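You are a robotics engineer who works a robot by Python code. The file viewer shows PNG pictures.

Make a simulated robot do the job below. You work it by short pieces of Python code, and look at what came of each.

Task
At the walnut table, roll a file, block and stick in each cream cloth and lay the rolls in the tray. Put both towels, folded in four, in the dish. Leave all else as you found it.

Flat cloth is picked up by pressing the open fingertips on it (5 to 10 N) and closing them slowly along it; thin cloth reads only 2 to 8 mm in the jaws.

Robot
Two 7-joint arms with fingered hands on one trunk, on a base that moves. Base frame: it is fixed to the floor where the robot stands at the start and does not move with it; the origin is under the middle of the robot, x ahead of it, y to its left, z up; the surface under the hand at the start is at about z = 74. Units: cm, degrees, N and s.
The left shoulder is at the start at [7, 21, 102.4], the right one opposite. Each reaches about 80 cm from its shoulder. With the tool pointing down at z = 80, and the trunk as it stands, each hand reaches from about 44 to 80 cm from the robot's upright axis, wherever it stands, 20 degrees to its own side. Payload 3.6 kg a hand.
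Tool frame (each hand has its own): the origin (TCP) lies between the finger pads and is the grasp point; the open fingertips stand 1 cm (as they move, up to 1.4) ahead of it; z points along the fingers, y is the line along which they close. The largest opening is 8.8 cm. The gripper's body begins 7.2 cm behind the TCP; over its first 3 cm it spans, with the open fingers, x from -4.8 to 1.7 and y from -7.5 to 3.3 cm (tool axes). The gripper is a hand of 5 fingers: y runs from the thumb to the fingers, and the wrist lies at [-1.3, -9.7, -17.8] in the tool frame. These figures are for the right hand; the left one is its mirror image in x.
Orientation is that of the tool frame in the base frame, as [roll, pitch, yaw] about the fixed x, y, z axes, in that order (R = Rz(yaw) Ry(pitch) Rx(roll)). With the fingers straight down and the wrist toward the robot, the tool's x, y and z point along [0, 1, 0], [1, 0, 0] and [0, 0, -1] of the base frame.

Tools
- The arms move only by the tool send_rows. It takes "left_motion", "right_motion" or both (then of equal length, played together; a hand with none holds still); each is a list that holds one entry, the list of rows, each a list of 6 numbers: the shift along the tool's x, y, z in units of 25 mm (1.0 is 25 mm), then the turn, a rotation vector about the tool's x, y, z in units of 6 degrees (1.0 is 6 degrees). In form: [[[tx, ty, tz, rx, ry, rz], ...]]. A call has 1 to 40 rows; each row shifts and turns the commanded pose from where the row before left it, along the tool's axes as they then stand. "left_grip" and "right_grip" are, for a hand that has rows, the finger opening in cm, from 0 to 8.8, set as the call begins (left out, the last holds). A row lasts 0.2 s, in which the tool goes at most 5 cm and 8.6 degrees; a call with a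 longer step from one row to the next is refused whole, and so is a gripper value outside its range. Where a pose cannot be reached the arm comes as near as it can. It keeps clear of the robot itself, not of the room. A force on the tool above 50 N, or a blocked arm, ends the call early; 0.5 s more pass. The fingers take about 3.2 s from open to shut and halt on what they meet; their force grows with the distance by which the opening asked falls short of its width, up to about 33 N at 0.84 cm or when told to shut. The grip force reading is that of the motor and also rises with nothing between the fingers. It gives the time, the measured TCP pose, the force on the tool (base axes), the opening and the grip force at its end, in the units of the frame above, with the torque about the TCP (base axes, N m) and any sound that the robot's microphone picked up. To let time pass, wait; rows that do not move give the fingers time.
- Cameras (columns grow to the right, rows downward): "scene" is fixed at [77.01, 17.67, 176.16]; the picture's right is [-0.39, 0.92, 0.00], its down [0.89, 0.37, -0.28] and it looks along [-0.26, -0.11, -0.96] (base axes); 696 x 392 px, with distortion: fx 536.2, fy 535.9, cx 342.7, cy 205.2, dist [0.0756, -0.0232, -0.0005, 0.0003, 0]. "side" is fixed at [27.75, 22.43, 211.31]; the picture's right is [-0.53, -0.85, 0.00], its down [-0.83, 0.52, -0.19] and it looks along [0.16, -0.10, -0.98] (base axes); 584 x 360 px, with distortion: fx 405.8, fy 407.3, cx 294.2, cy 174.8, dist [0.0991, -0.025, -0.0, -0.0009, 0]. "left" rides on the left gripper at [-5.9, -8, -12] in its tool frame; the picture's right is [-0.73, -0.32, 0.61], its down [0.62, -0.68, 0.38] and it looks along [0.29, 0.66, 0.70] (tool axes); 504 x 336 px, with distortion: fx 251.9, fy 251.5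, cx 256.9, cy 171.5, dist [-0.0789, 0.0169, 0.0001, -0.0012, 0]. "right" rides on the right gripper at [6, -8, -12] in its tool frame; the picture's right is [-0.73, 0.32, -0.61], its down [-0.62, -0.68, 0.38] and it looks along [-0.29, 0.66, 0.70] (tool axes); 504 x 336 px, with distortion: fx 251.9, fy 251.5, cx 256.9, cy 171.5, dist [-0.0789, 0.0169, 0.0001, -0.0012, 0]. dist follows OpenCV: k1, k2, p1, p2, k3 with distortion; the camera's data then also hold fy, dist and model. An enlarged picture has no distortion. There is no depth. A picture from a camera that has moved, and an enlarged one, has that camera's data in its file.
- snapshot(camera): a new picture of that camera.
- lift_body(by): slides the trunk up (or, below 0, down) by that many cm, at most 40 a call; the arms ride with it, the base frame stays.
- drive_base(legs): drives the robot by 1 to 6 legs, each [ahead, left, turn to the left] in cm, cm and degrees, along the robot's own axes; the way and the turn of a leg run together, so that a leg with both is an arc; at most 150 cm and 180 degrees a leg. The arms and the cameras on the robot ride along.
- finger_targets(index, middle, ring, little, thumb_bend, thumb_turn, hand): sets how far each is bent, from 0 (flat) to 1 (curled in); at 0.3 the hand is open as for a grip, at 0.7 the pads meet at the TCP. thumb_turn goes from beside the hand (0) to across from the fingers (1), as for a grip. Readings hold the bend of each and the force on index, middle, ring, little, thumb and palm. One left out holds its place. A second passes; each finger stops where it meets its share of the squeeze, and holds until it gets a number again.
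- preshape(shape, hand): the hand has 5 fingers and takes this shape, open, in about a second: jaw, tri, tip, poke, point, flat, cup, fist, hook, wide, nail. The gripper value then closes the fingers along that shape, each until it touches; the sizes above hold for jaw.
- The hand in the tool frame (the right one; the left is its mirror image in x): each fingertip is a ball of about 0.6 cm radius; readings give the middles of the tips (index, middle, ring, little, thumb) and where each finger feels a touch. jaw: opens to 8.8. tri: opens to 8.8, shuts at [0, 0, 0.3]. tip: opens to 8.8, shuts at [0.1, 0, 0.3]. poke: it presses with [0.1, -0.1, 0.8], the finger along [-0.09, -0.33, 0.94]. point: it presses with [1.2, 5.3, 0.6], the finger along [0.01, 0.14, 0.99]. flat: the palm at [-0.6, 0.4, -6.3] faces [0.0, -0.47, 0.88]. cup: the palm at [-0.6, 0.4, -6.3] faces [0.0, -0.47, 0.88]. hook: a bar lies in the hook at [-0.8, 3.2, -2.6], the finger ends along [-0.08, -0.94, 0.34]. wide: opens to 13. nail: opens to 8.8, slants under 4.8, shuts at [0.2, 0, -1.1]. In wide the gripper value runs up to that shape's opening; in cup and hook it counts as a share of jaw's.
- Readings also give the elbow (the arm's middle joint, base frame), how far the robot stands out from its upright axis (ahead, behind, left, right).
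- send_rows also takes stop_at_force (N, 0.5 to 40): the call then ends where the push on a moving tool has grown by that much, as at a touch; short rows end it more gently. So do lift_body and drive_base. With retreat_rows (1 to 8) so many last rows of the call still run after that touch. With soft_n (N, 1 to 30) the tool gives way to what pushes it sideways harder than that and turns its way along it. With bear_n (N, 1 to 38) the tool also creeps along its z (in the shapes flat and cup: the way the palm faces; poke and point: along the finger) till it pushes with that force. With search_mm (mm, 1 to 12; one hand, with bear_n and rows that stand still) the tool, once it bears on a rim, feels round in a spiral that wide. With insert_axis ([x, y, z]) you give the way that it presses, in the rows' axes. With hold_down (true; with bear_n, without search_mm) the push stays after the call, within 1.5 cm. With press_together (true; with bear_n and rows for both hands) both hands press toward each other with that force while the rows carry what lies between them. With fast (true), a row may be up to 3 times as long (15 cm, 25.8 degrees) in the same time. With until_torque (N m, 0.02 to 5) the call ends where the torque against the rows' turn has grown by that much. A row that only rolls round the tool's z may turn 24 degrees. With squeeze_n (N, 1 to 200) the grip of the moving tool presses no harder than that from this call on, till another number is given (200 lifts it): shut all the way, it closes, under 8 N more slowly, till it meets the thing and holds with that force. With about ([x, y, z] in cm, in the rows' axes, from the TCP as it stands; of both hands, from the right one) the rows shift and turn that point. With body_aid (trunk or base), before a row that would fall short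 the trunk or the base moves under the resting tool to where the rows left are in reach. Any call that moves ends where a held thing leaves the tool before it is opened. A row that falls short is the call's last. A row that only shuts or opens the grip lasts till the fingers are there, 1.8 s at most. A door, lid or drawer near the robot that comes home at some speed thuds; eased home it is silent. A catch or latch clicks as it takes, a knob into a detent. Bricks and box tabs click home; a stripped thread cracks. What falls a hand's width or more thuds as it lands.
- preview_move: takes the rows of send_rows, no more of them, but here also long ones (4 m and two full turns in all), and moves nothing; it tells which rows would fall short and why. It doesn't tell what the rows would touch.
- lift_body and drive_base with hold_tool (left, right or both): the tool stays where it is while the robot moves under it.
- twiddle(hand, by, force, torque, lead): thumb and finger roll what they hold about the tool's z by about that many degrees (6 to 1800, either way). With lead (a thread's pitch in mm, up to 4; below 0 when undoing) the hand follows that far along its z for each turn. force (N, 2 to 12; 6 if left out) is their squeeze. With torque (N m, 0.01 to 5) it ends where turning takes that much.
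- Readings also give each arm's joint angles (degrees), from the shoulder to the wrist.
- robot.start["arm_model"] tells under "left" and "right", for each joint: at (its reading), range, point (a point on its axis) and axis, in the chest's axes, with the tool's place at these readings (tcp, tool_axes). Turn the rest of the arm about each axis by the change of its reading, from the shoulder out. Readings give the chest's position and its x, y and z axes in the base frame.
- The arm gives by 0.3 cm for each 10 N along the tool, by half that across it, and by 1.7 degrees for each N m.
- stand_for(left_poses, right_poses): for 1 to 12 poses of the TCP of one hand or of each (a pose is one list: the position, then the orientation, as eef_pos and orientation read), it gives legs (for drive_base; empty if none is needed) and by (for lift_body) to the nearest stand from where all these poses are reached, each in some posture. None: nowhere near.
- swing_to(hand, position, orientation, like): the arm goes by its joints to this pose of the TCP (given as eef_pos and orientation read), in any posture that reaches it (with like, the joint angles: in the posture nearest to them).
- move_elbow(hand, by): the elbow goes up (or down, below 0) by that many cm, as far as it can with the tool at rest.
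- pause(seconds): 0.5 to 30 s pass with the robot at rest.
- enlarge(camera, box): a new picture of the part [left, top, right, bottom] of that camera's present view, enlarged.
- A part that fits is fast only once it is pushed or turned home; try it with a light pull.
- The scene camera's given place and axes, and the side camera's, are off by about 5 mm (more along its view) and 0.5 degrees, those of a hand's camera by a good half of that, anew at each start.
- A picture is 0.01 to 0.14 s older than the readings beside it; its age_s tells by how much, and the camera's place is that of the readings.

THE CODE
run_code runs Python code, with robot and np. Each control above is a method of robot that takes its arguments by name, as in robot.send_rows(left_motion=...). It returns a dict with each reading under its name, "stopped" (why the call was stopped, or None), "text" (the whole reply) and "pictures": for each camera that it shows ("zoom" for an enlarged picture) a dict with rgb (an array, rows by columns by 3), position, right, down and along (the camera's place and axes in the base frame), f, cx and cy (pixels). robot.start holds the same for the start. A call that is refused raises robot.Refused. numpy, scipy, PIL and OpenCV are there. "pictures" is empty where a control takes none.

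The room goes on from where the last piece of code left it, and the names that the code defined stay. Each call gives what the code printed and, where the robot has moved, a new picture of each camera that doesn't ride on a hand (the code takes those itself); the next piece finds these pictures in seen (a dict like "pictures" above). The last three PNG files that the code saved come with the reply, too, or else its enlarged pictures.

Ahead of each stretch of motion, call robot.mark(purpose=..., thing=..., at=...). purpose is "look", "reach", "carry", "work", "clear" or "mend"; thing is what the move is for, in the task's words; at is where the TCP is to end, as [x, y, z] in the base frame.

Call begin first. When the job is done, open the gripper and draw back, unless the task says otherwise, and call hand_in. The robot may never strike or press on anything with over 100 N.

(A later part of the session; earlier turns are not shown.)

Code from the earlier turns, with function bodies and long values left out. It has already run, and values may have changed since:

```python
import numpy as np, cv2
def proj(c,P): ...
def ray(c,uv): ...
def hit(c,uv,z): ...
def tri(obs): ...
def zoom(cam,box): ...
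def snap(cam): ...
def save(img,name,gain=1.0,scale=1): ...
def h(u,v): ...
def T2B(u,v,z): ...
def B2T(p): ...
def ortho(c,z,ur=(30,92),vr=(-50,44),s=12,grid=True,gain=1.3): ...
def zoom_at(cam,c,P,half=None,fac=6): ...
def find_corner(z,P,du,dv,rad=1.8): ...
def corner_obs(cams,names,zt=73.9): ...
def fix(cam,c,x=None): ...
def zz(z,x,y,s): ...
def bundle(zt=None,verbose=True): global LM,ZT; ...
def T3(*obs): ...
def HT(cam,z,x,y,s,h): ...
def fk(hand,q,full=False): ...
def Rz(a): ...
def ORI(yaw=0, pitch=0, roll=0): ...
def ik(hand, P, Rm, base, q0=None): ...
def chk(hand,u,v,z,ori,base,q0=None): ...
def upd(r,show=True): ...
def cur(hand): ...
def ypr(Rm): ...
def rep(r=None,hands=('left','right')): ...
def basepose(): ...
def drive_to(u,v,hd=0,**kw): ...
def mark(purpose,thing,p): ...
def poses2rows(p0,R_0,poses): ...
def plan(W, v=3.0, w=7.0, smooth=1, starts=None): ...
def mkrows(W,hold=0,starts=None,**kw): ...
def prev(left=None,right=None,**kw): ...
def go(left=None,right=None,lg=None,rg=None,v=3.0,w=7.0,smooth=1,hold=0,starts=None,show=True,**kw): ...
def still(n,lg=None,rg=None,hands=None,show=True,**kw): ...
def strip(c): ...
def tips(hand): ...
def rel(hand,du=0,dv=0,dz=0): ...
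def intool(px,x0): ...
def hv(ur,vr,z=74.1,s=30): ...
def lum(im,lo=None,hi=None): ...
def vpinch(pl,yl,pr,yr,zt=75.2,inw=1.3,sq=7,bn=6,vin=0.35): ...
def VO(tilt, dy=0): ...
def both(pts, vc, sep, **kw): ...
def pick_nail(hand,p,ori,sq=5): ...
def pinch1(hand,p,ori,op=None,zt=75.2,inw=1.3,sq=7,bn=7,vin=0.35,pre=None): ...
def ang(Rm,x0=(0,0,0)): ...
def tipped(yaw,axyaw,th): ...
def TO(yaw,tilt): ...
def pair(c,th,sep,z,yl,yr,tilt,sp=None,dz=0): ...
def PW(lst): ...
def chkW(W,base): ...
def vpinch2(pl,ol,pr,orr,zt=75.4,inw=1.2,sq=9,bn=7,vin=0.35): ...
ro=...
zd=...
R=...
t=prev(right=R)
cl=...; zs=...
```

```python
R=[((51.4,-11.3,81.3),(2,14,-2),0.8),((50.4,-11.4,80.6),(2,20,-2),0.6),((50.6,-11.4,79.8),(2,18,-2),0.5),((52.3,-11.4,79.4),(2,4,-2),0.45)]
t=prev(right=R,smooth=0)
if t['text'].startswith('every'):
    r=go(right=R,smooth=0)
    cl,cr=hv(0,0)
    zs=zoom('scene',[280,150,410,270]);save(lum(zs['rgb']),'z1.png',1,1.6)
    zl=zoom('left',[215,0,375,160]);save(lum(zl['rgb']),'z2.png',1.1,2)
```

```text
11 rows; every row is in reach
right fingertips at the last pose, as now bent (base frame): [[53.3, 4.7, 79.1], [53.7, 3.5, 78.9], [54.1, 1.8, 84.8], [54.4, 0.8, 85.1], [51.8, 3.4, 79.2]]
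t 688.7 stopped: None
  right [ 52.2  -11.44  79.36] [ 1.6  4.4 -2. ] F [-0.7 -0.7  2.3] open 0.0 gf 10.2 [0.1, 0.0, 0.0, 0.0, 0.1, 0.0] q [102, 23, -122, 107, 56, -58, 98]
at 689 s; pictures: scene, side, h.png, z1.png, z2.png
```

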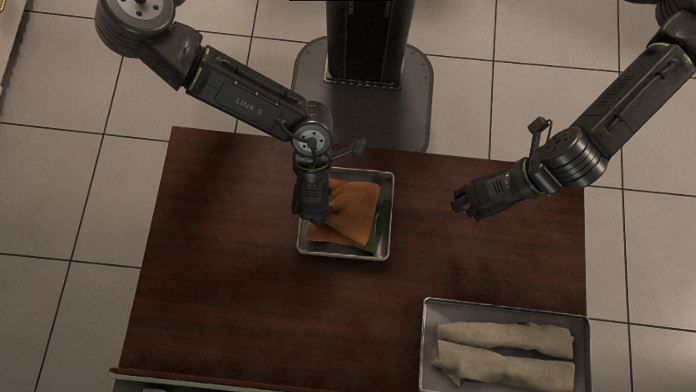

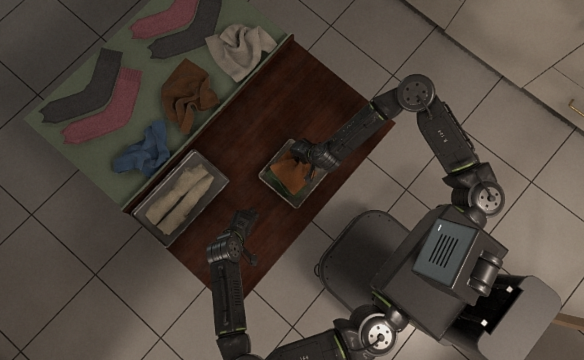

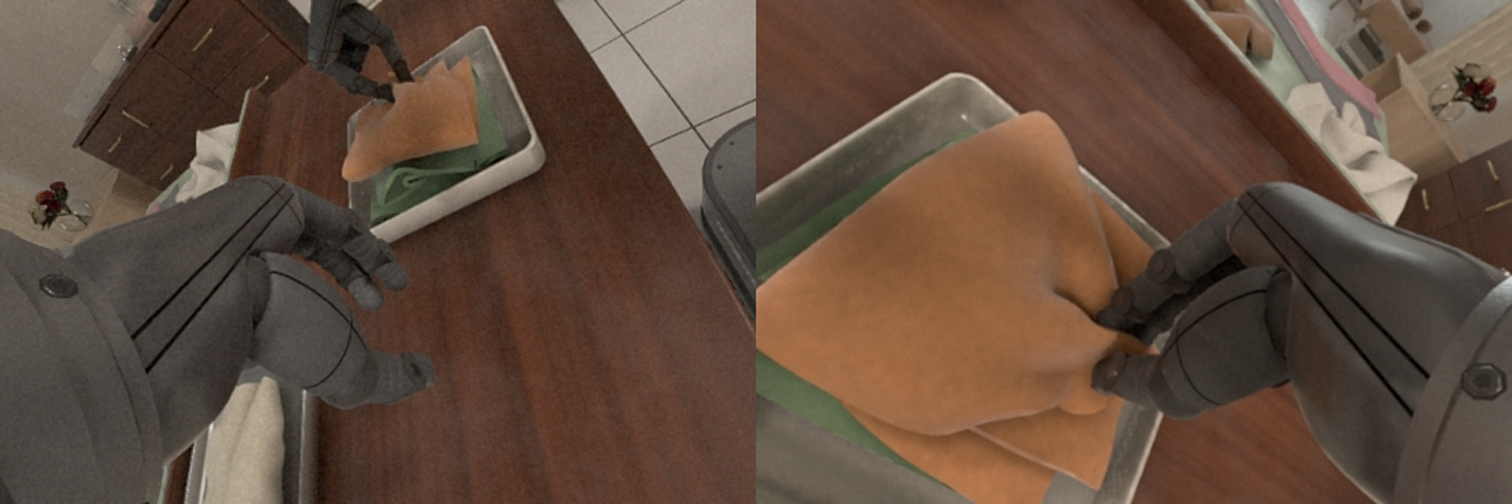

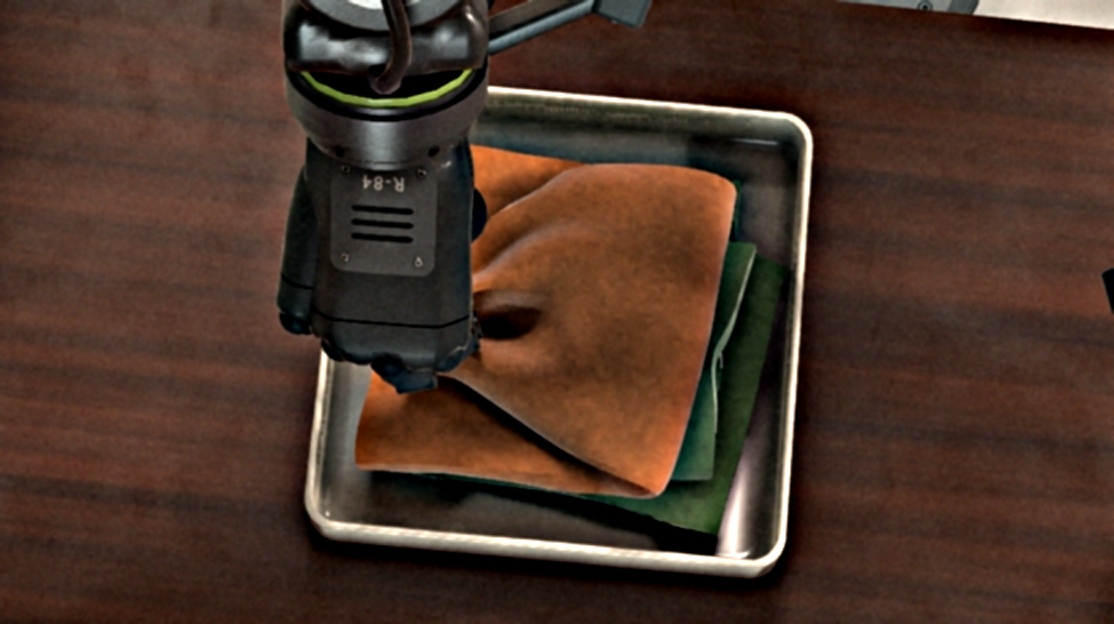

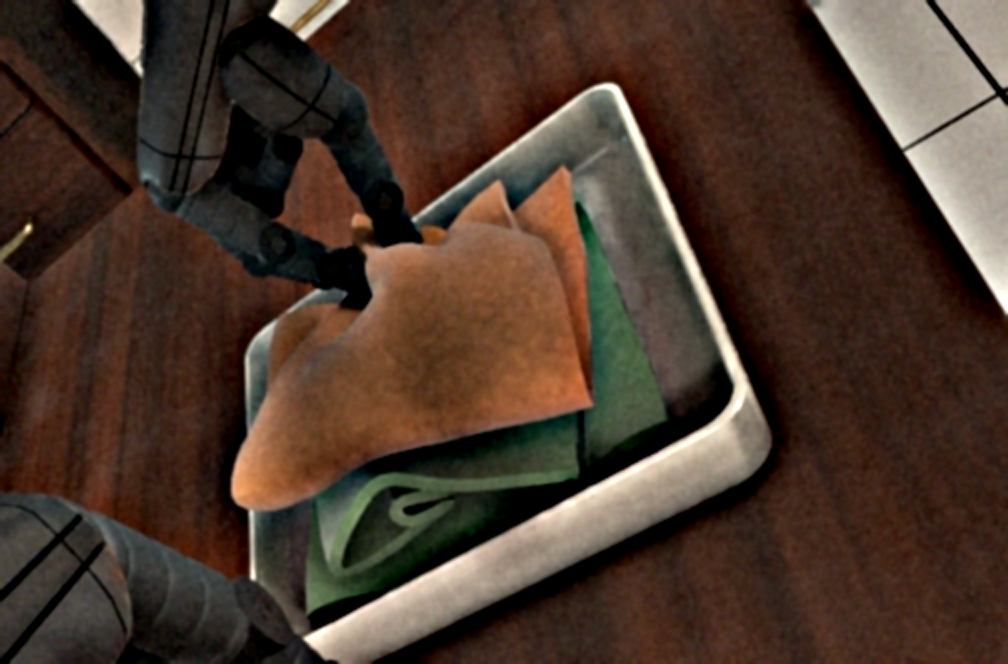

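```python
zr=zoom('right',[130,200,290,330]);save(lum(zr['rgb']),'z1.png',1.15,2.2)
zs=zoom('scene',[300,195,360,250]);save(lum(zs['rgb']),'z2.png',1.3,1.6)
zl=zoom('left',[235,35,315,90]);save(lum(zl['rgb']),'z3.png',1.2,2)
print(tips('right'))
```

```text
[[ 52.13519822 -10.51813759  79.08439392]
 [ 52.28681709 -11.98191355  78.97406872]
 [ 52.3369944  -13.68432452  84.76473182]
 [ 52.36410868 -14.76188732  85.25892129]
 [ 50.44045521 -11.52212414  79.13294448]]
at 689 s; pictures: z1.png, z2.png, z3.png
```

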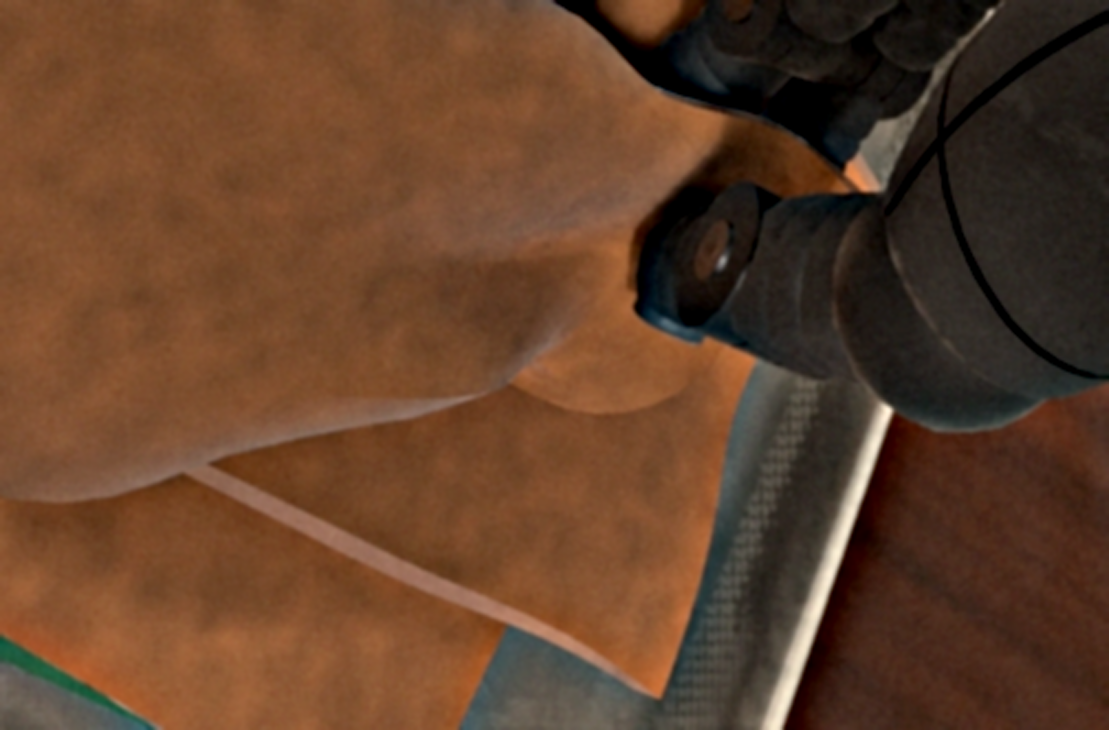

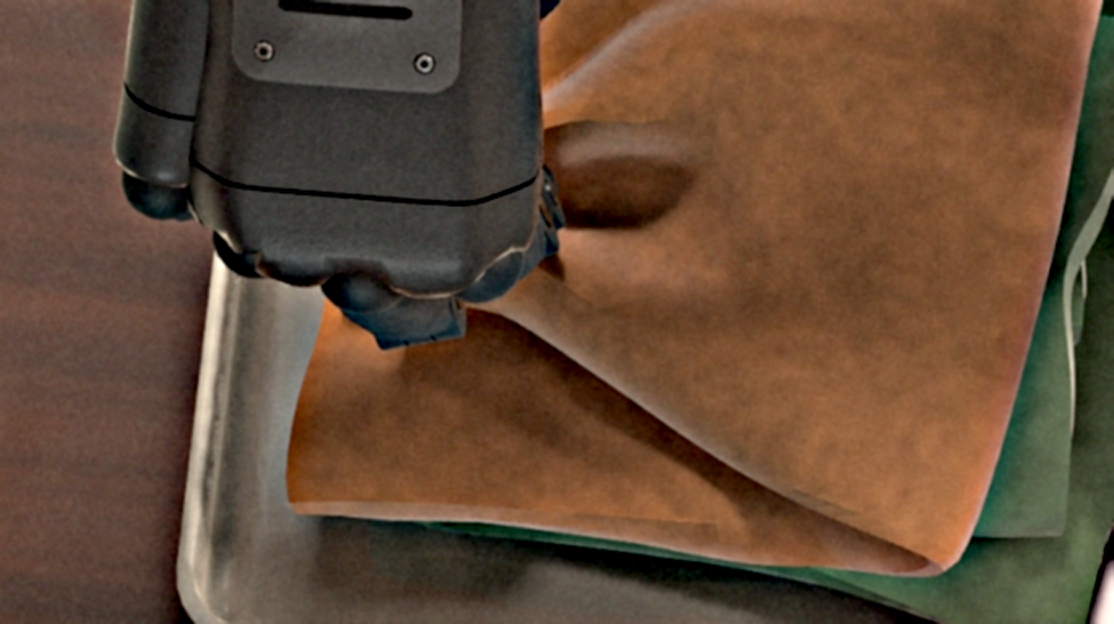

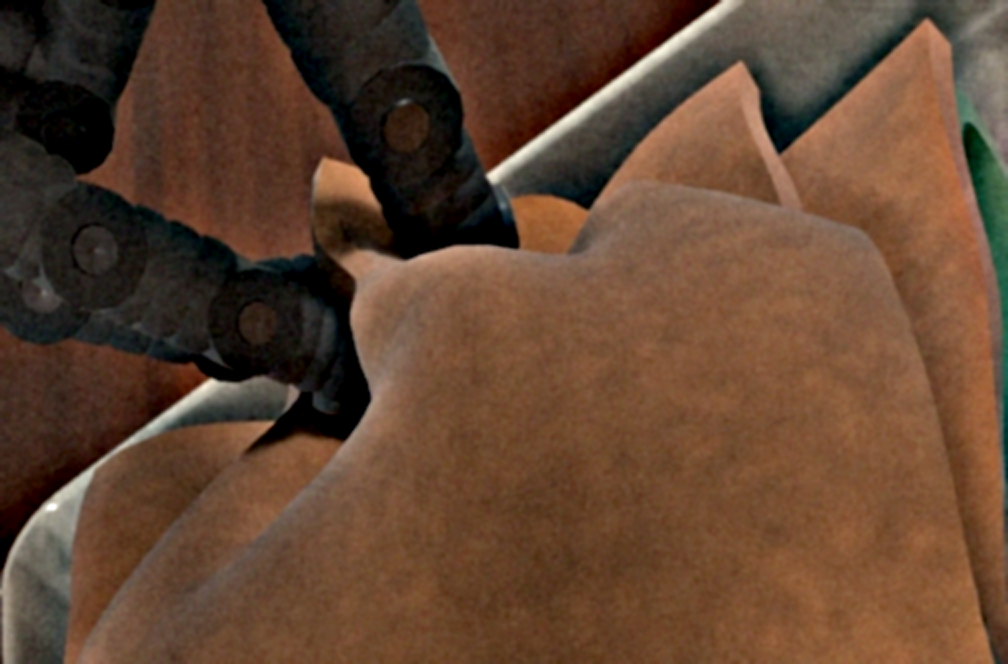

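```python
mark('mend','orange towel',(51,-10.3,84))
R=[((51.8,-11,81.5),(2,12,-3),0.9),((51,-10.3,84),(2,22,-5),0.9)]
t=prev(right=R)
if t['text'].startswith('every'):
    r=go(right=R)
    cl,cr=hv(0,0)
    zs=zoom('scene',[280,150,410,270]);save(lum(zs['rgb']),'z1.png',1,1.6)
    zl=zoom('left',[215,0,375,160]);save(lum(zl['rgb']),'z2.png',1.1,2)
```

```text
8 rows; every row is in reach
right fingertips at the last pose, as now bent (base frame): [[51.5, 5.5, 83.8], [52.0, 4.1, 83.5], [54.2, 2.8, 89.0], [54.7, 1.8, 89.3], [50.2, 4.2, 84.2]]
t 690.8 stopped: None
  right [ 51.04 -10.23  83.92] [ 2.6 21.9 -4.9] F [ 0.5 -0.8 -0.5] open 0.0 gf 10.1 [0.1, 0.1, 0.1, 0.0, 0.1, 0.0] q [105, 23, -115, 97, 88, -60, 75]
at 691 s; pictures: scene, side, h.png, z1.png, z2.png
```

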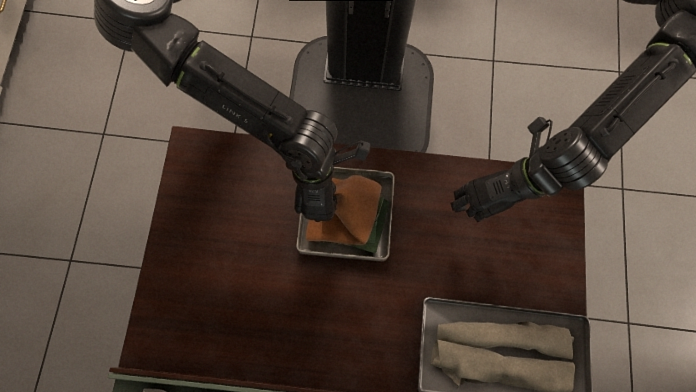

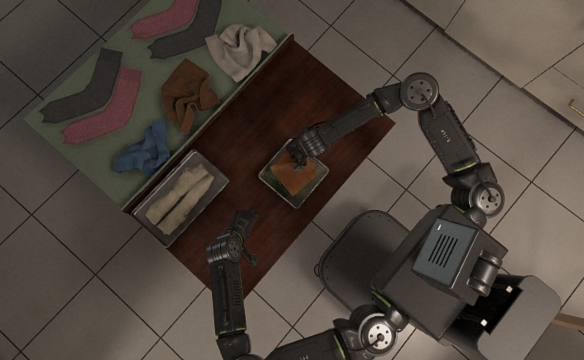

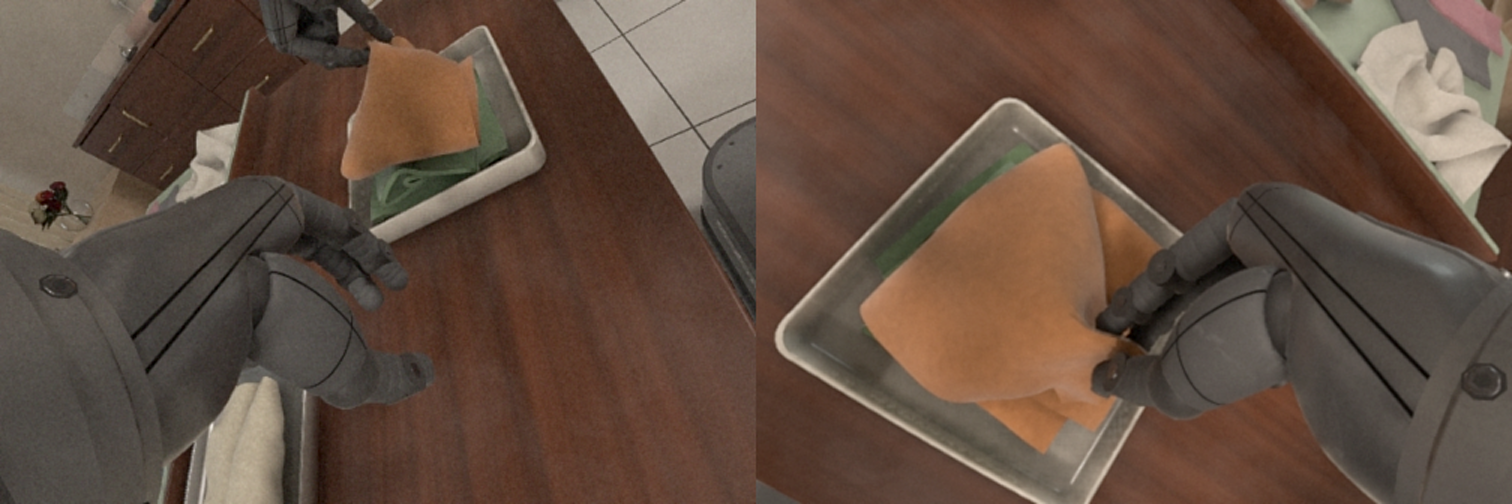

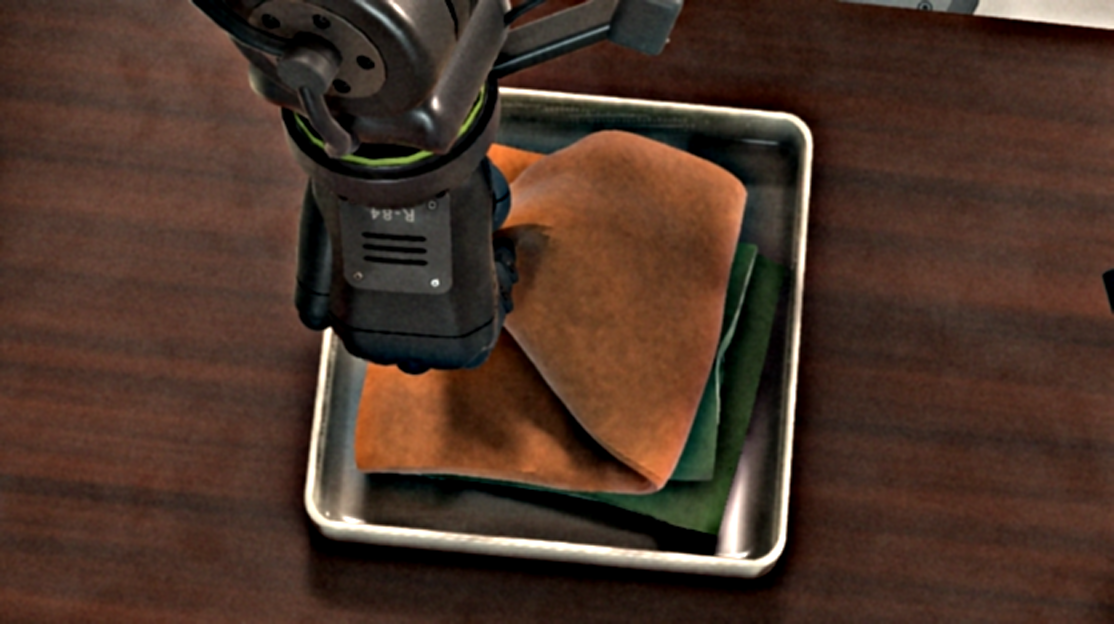

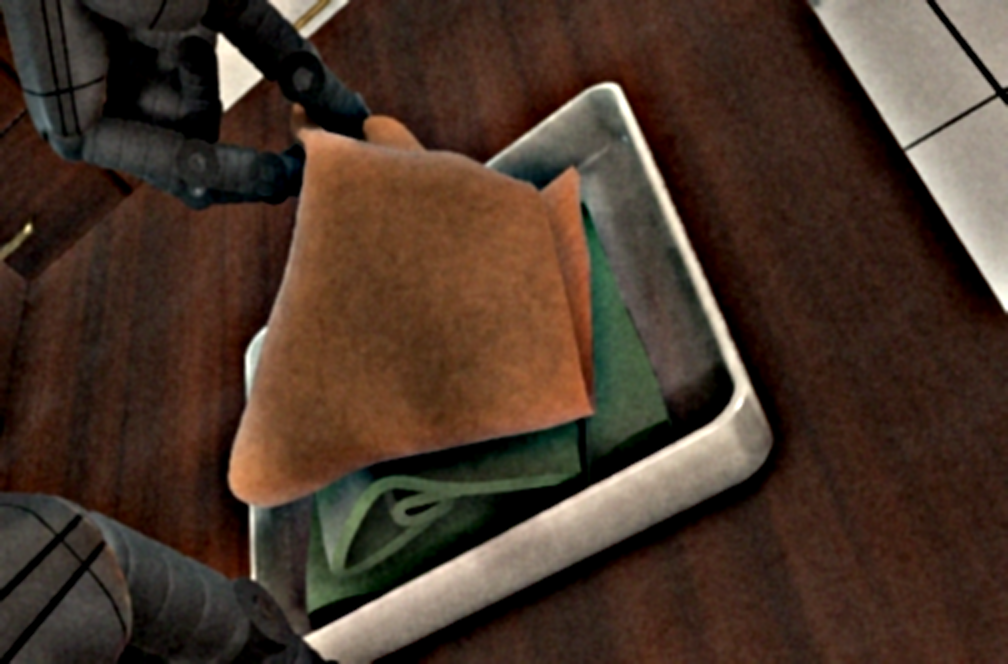

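```python
zr=zoom('right',[120,205,270,305]);save(lum(zr['rgb']),'z1.png',1.15,2.2)
zd=zoom('side',[262,140,322,205]);save(lum(zd['rgb']),'z2.png',1.2,2.0)
```

```text
at 691 s; pictures: z1.png, z2.png
```

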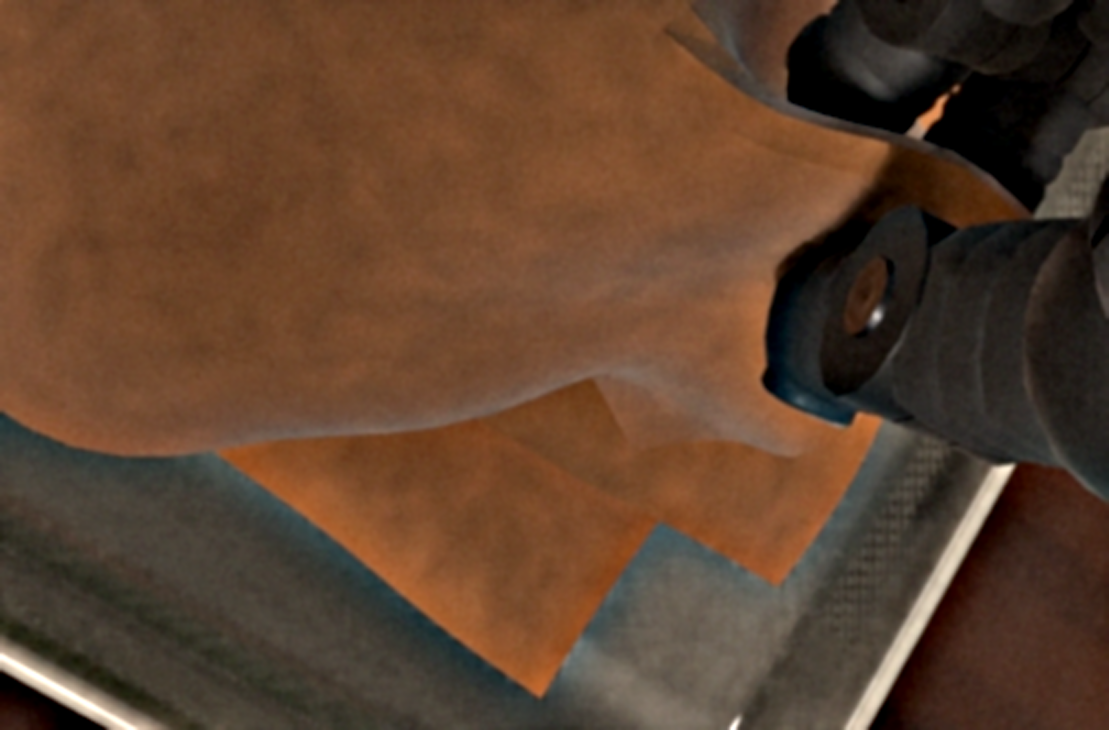

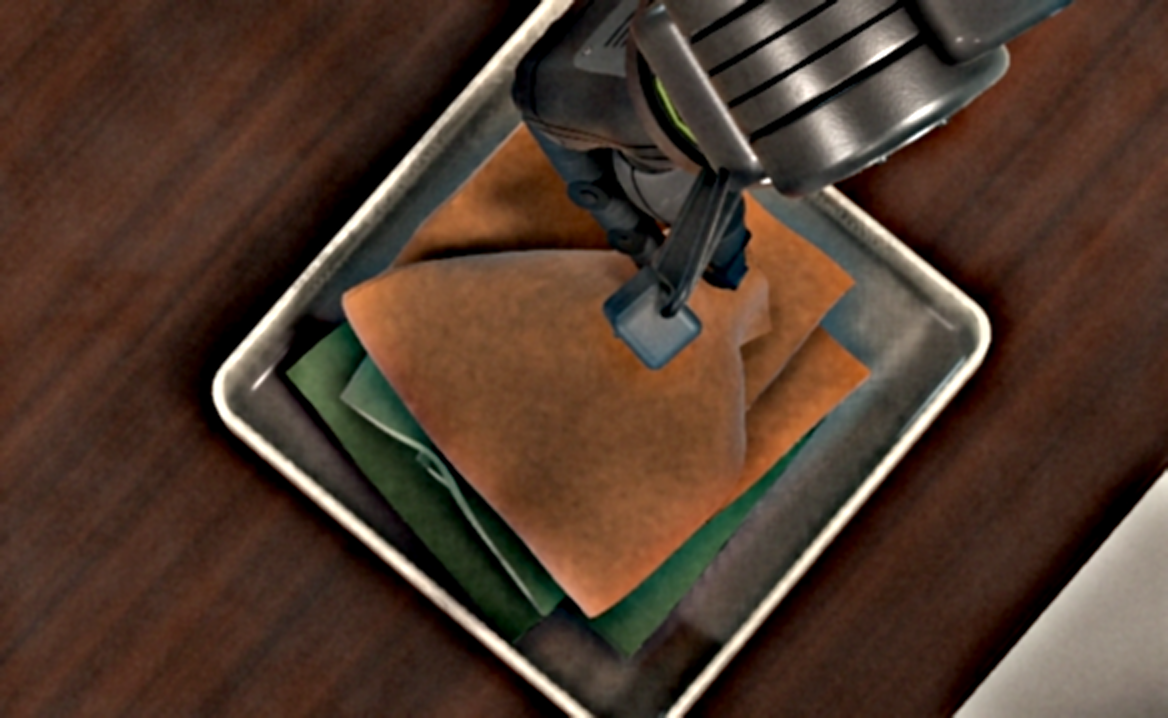

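```python
tip,e=T3(('right',zr,630,446,2.2),('side',zd,768,331,2.0));print(tip,e)
c2,e=T3(('right',zr,779,584,2.2),('side',zd,853,284,2.0));print(c2,e)
c1,e=T3(('right',zr,541,697,2.2),('side',zd,868,373,2.0));print(c1,e)
p,_=cur('right');off=p-tip;print(off)
tgt=np.array([c2[0]-0.4,c2[1]+0.7,77.6]);h0=tgt+off;print(h0)
```

```text
[ 47.16 -10.35  80.91] [5.1, 1.7]
[ 46.59 -13.8   77.4 ] [4.8, 1.9]
[ 44.39 -11.99  77.68] [5.6, 2.1]
[3.87724702 0.12350909 3.01      ]
[ 50.06724702 -12.97649091  80.61      ]
at 691 s; pictures: none, as the robot has not moved
```

```python
R=[((49.9,-12.1,83),(2,22,-5),0.8),((49.9,-12.2,80.8),(2,22,-5),0.7),((51.4,-12,80.0),(2,12,-4),0.5),((53.0,-11.8,79.8),(2,-4,-3),0.5),((52.6,-11.8,79.3),(2,-4,-2),0.3)]
t=prev(right=R,smooth=0)
if t['text'].startswith('every'):
    r=go(right=R,smooth=0)
    cl,cr=hv(0,0)
    zs=zoom('scene',[280,150,410,270]);save(lum(zs['rgb']),'z1.png',1,1.6)
    zl=zoom('left',[215,0,375,160]);save(lum(zl['rgb']),'z2.png',1.1,2)
```

```text
15 rows; every row is in reach
right fingertips at the last pose, as now bent (base frame): [[53.5, 4.5, 79.2], [54.0, 3.1, 78.9], [53.8, 1.2, 84.7], [54.1, 0.2, 85.1], [52.2, 3.1, 78.8]]
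t 694.2 stopped: None
  right [ 52.67 -11.84  79.41] [ 1.7 -4.  -2. ] F [ 0.5 -1.3  2.2] open 0.0 gf 10.1 [0.0, 0.1, 0.0, 0.0, 0.1, 0.0] q [101, 24, -123, 111, 42, -61, 107]
at 694 s; pictures: scene, side, h.png, z1.png, z2.png
```

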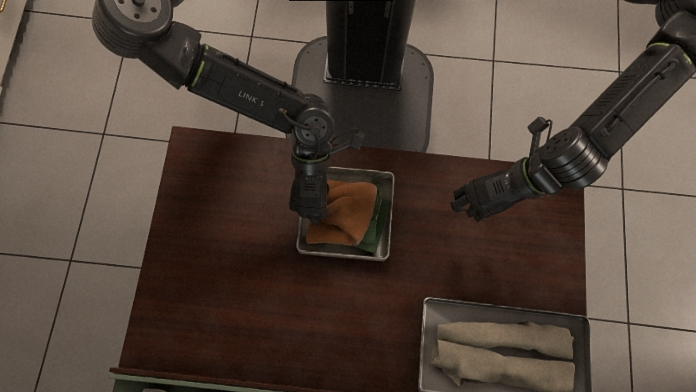

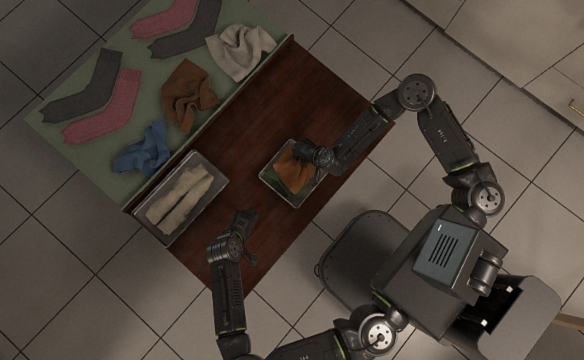

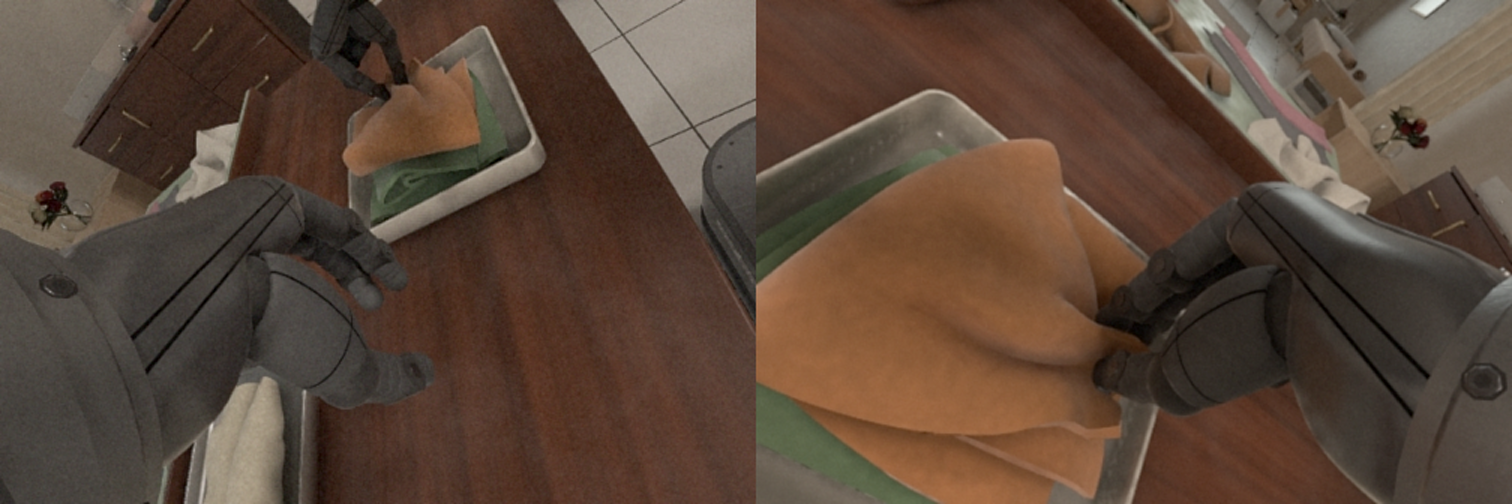

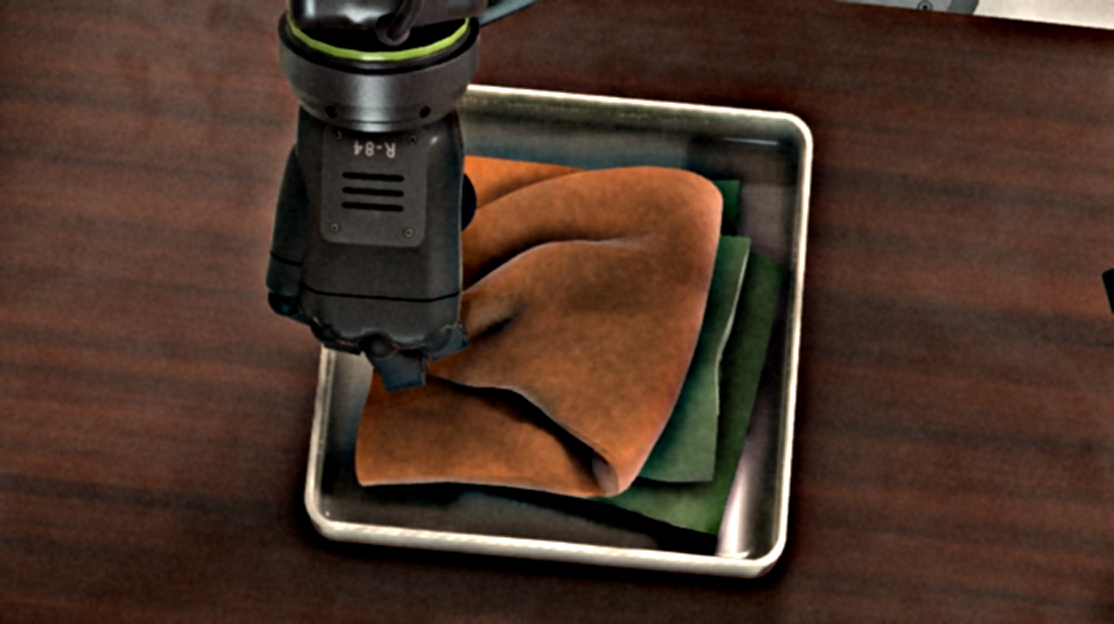

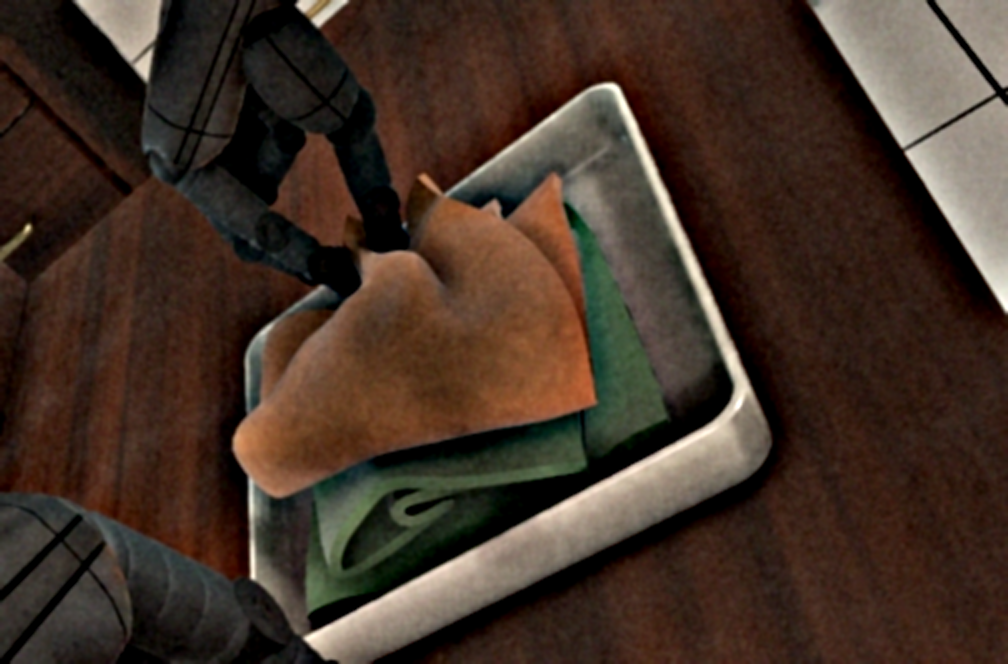

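```python
rep()
z=zoom('scene',[280,150,410,270]); save(z,'z1.png',1.0,1)
cl,cr=hv(0,0)
```

```text
t 694.2 stopped: None
  left [49.2 15.3 85.9] [-70.2  -0.1   0.2] F [-0.3 -1.6  0. ] open 3.0 gf 0.0 [0.0, 0.1, 0.0, 0.1, 0.0, 0.0] q [102, 65, -111, 104, 118, -49, -43]
  right [ 52.67 -11.84  79.41] [ 1.7 -4.  -2. ] F [ 0.5 -1.3  2.2] open 0.0 gf 10.1 [0.0, 0.1, 0.0, 0.0, 0.1, 0.0] q [101, 24, -123, 111, 42, -61, 107]
at 694 s; pictures: z1.png, h.png
```

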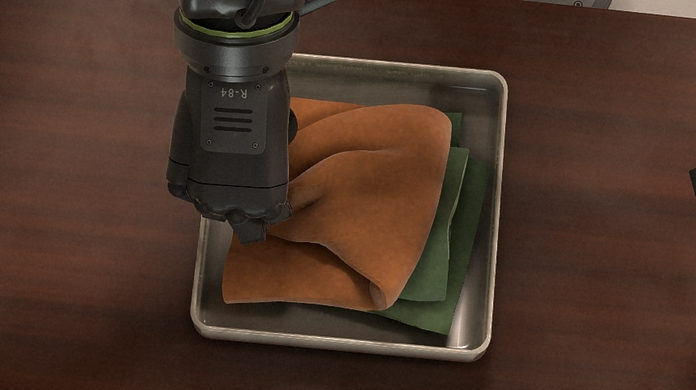

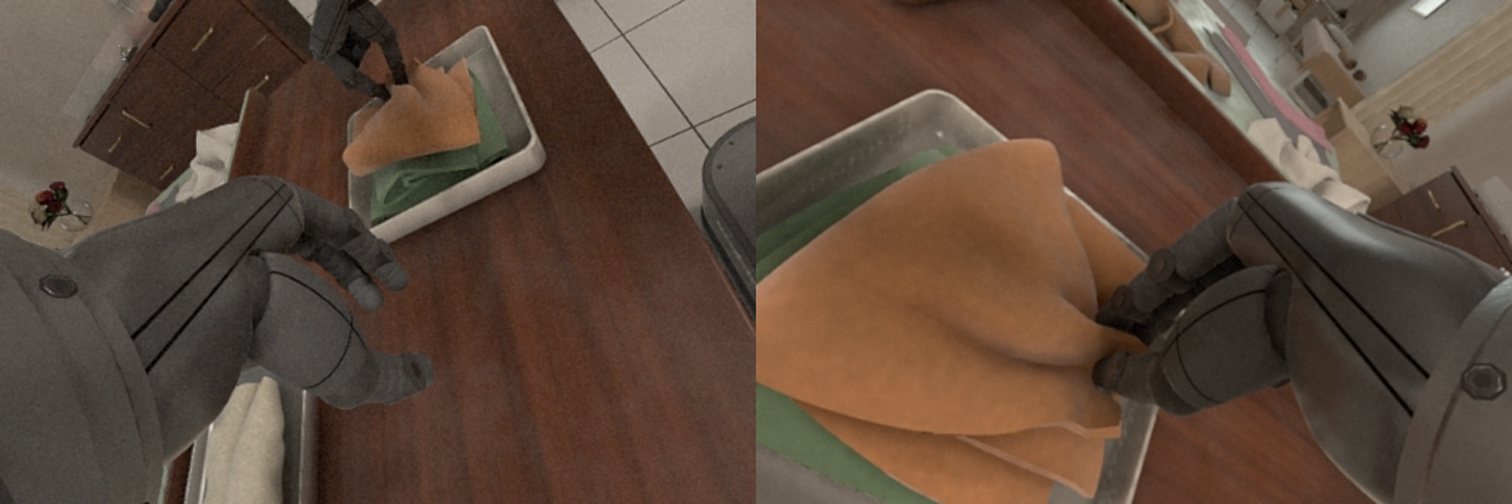

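```python
a=zoom('left',[190,20,350,140]); save(a,'a.png',1.4,1.5)
b=zoom('right',[170,130,330,330]); save(b,'b.png',1.4,1.5)
c=zoom('scene',[305,190,375,255]); save(c,'c.png',1.3,1.3)
print(tips('right'))
```

```text
[[ 52.70426335 -10.84574545  79.18847855]
 [ 52.82413272 -12.47250574  78.86555086]
 [ 52.01756473 -14.10560939  84.76775558]
 [ 51.97458081 -15.18520083  85.25636043]
 [ 50.96782769 -11.81099669  78.89270624]]
at 694 s; pictures: a.png, b.png, c.png
```

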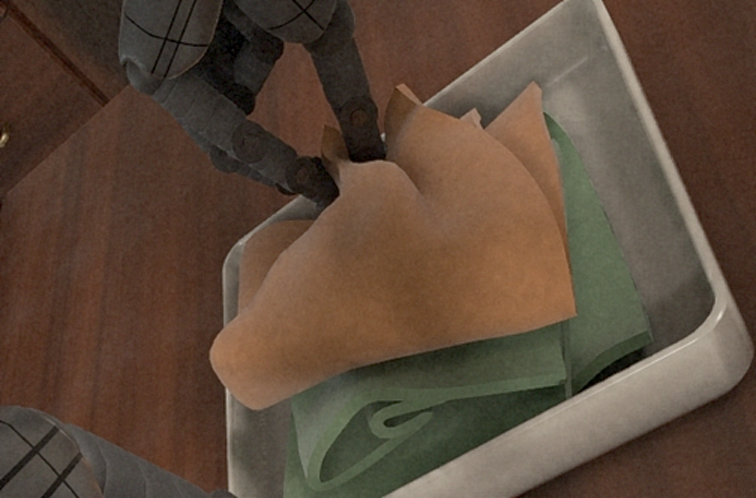

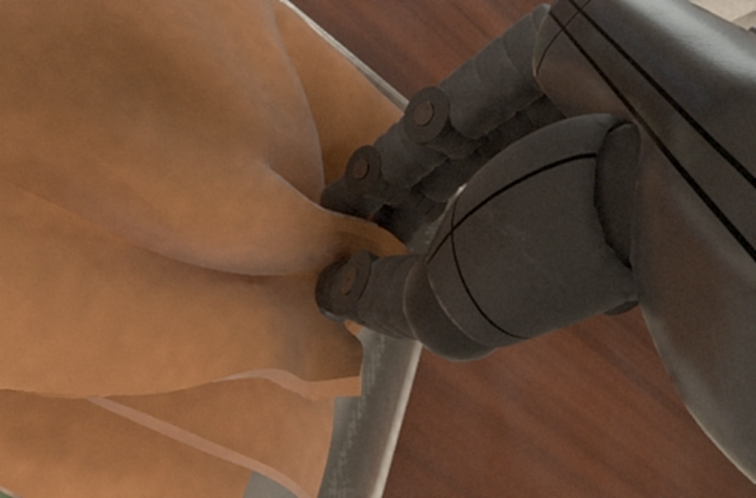

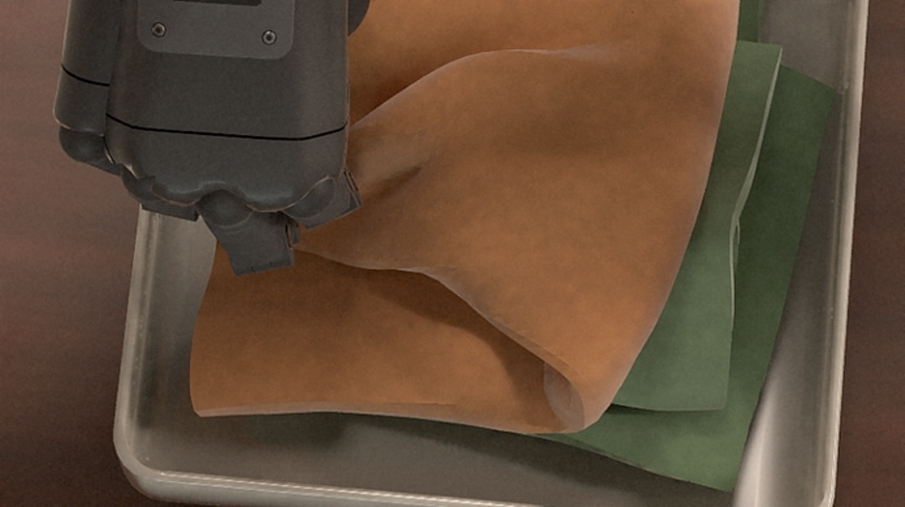

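```python
mark('clear','orange towel',(52.6,-11.7,78.9))
r=go(right=[((53.2,-11.7,79.0),(2,-2,-2),0.15),((52.7,-11.7,78.9),(2,0,-2),0.12)],rg=7.0,smooth=0,hold=3)
z=zoom('scene',[280,150,410,270]); save(z,'z1.png',1.2,1)
a=zoom('left',[190,20,350,140]); save(a,'a.png',1.4,1.5)
b=snap('right'); save(b,'b.png',1.4,1.5)
print(tips('right'))
```

```text
t 697.1 stopped: None
  right [ 52.66 -11.75  78.84] [ 2.2  0.1 -2.1] F [ 0.6 -1.5  0.6] open 5.29 gf 0.8 [0.1, 0.1, 0.0, 0.1, 0.0, 0.0] q [101, 24, -123, 108, 48, -58, 103]
[[ 55.83938199 -10.87495555  78.50175993]
 [ 55.71009024 -12.19928704  78.43371764]
 [ 52.15032456 -14.11889768  83.62826895]
 [ 52.12490422 -14.99790306  84.08653018]
 [ 49.56557796 -11.93716179  78.50270425]]
at 697 s; pictures: scene, side, z1.png, a.png, b.png
```

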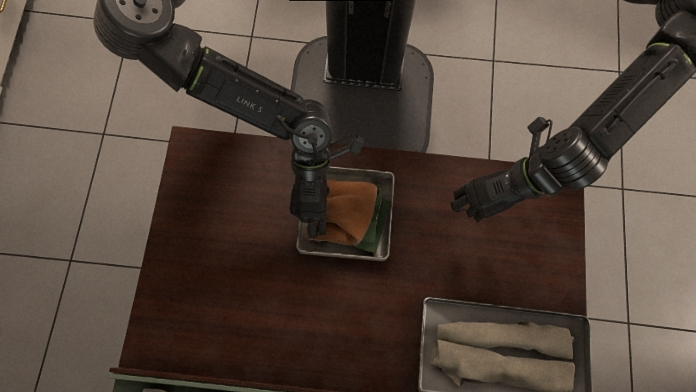

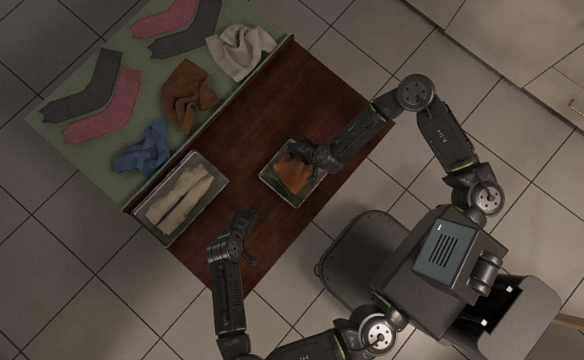

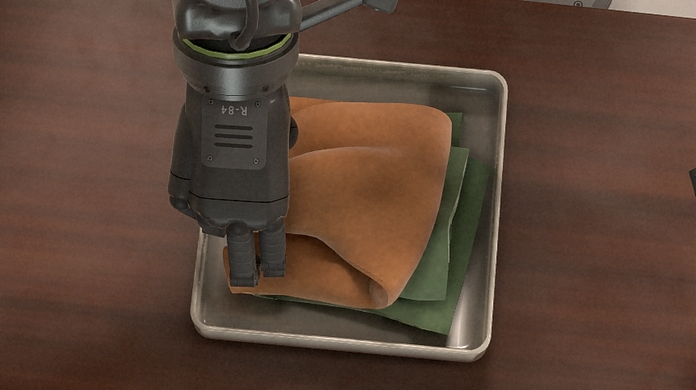

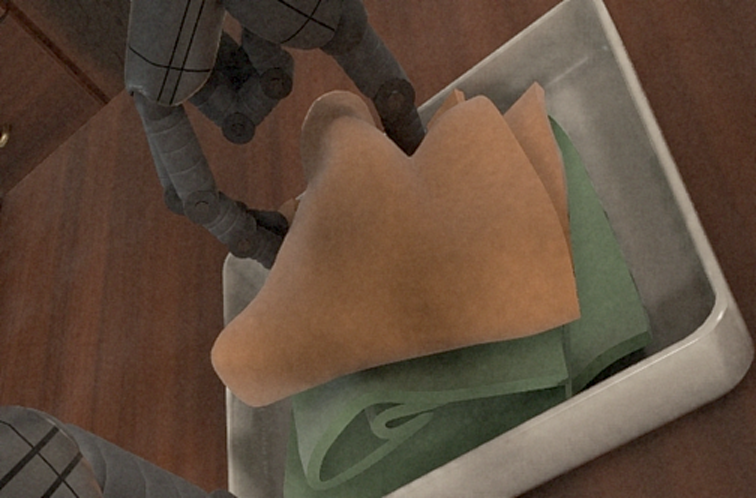

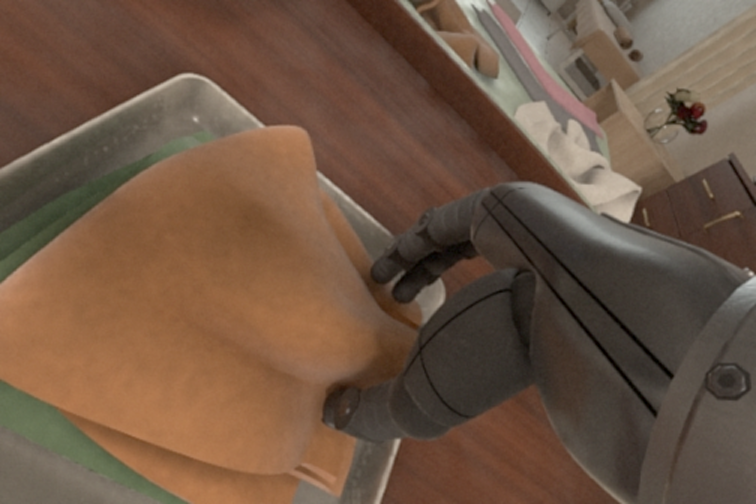

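```python
r=robot.pause(seconds=0.5); upd(r,True)
print(tips('right'))
a=zoom('left',[220,25,300,95]); save(a,'a.png',1.6,1.5)
b=zoom('right',[170,130,330,330]); save(b,'b.png',1.6,1.5)
c=zoom('scene',[305,190,375,255]); save(c,'c.png',1.4,1.3)
```

```text
t 697.7 stopped: None
  left [49.21 15.28 85.9 ] [-70.2  -0.1   0.2] F [-0.5 -1.3 -0.3] open 3.0 gf 0.1 [0.0, 0.0, 0.0, 0.0, 0.0, 0.0] q [102, 65, -111, 104, 117, -49, -43]
  right [ 52.65 -11.75  78.84] [ 2.2  0.1 -2.1] F [ 0.4 -1.5  0.5] open 5.29 gf 0.4 [0.0, 0.1, 0.0, 0.0, 0.1, 0.0] q [101, 24, -123, 108, 48, -58, 103]
[[ 55.82979379 -10.8721154   78.50175993]
 [ 55.70050204 -12.19644689  78.43371764]
 [ 52.30786203 -14.03888833  83.61055097]
 [ 52.06215808 -14.91563616  84.04957581]
 [ 49.55598976 -11.93432164  78.50270425]]
at 698 s; pictures: scene, side, a.png, b.png, c.png
```

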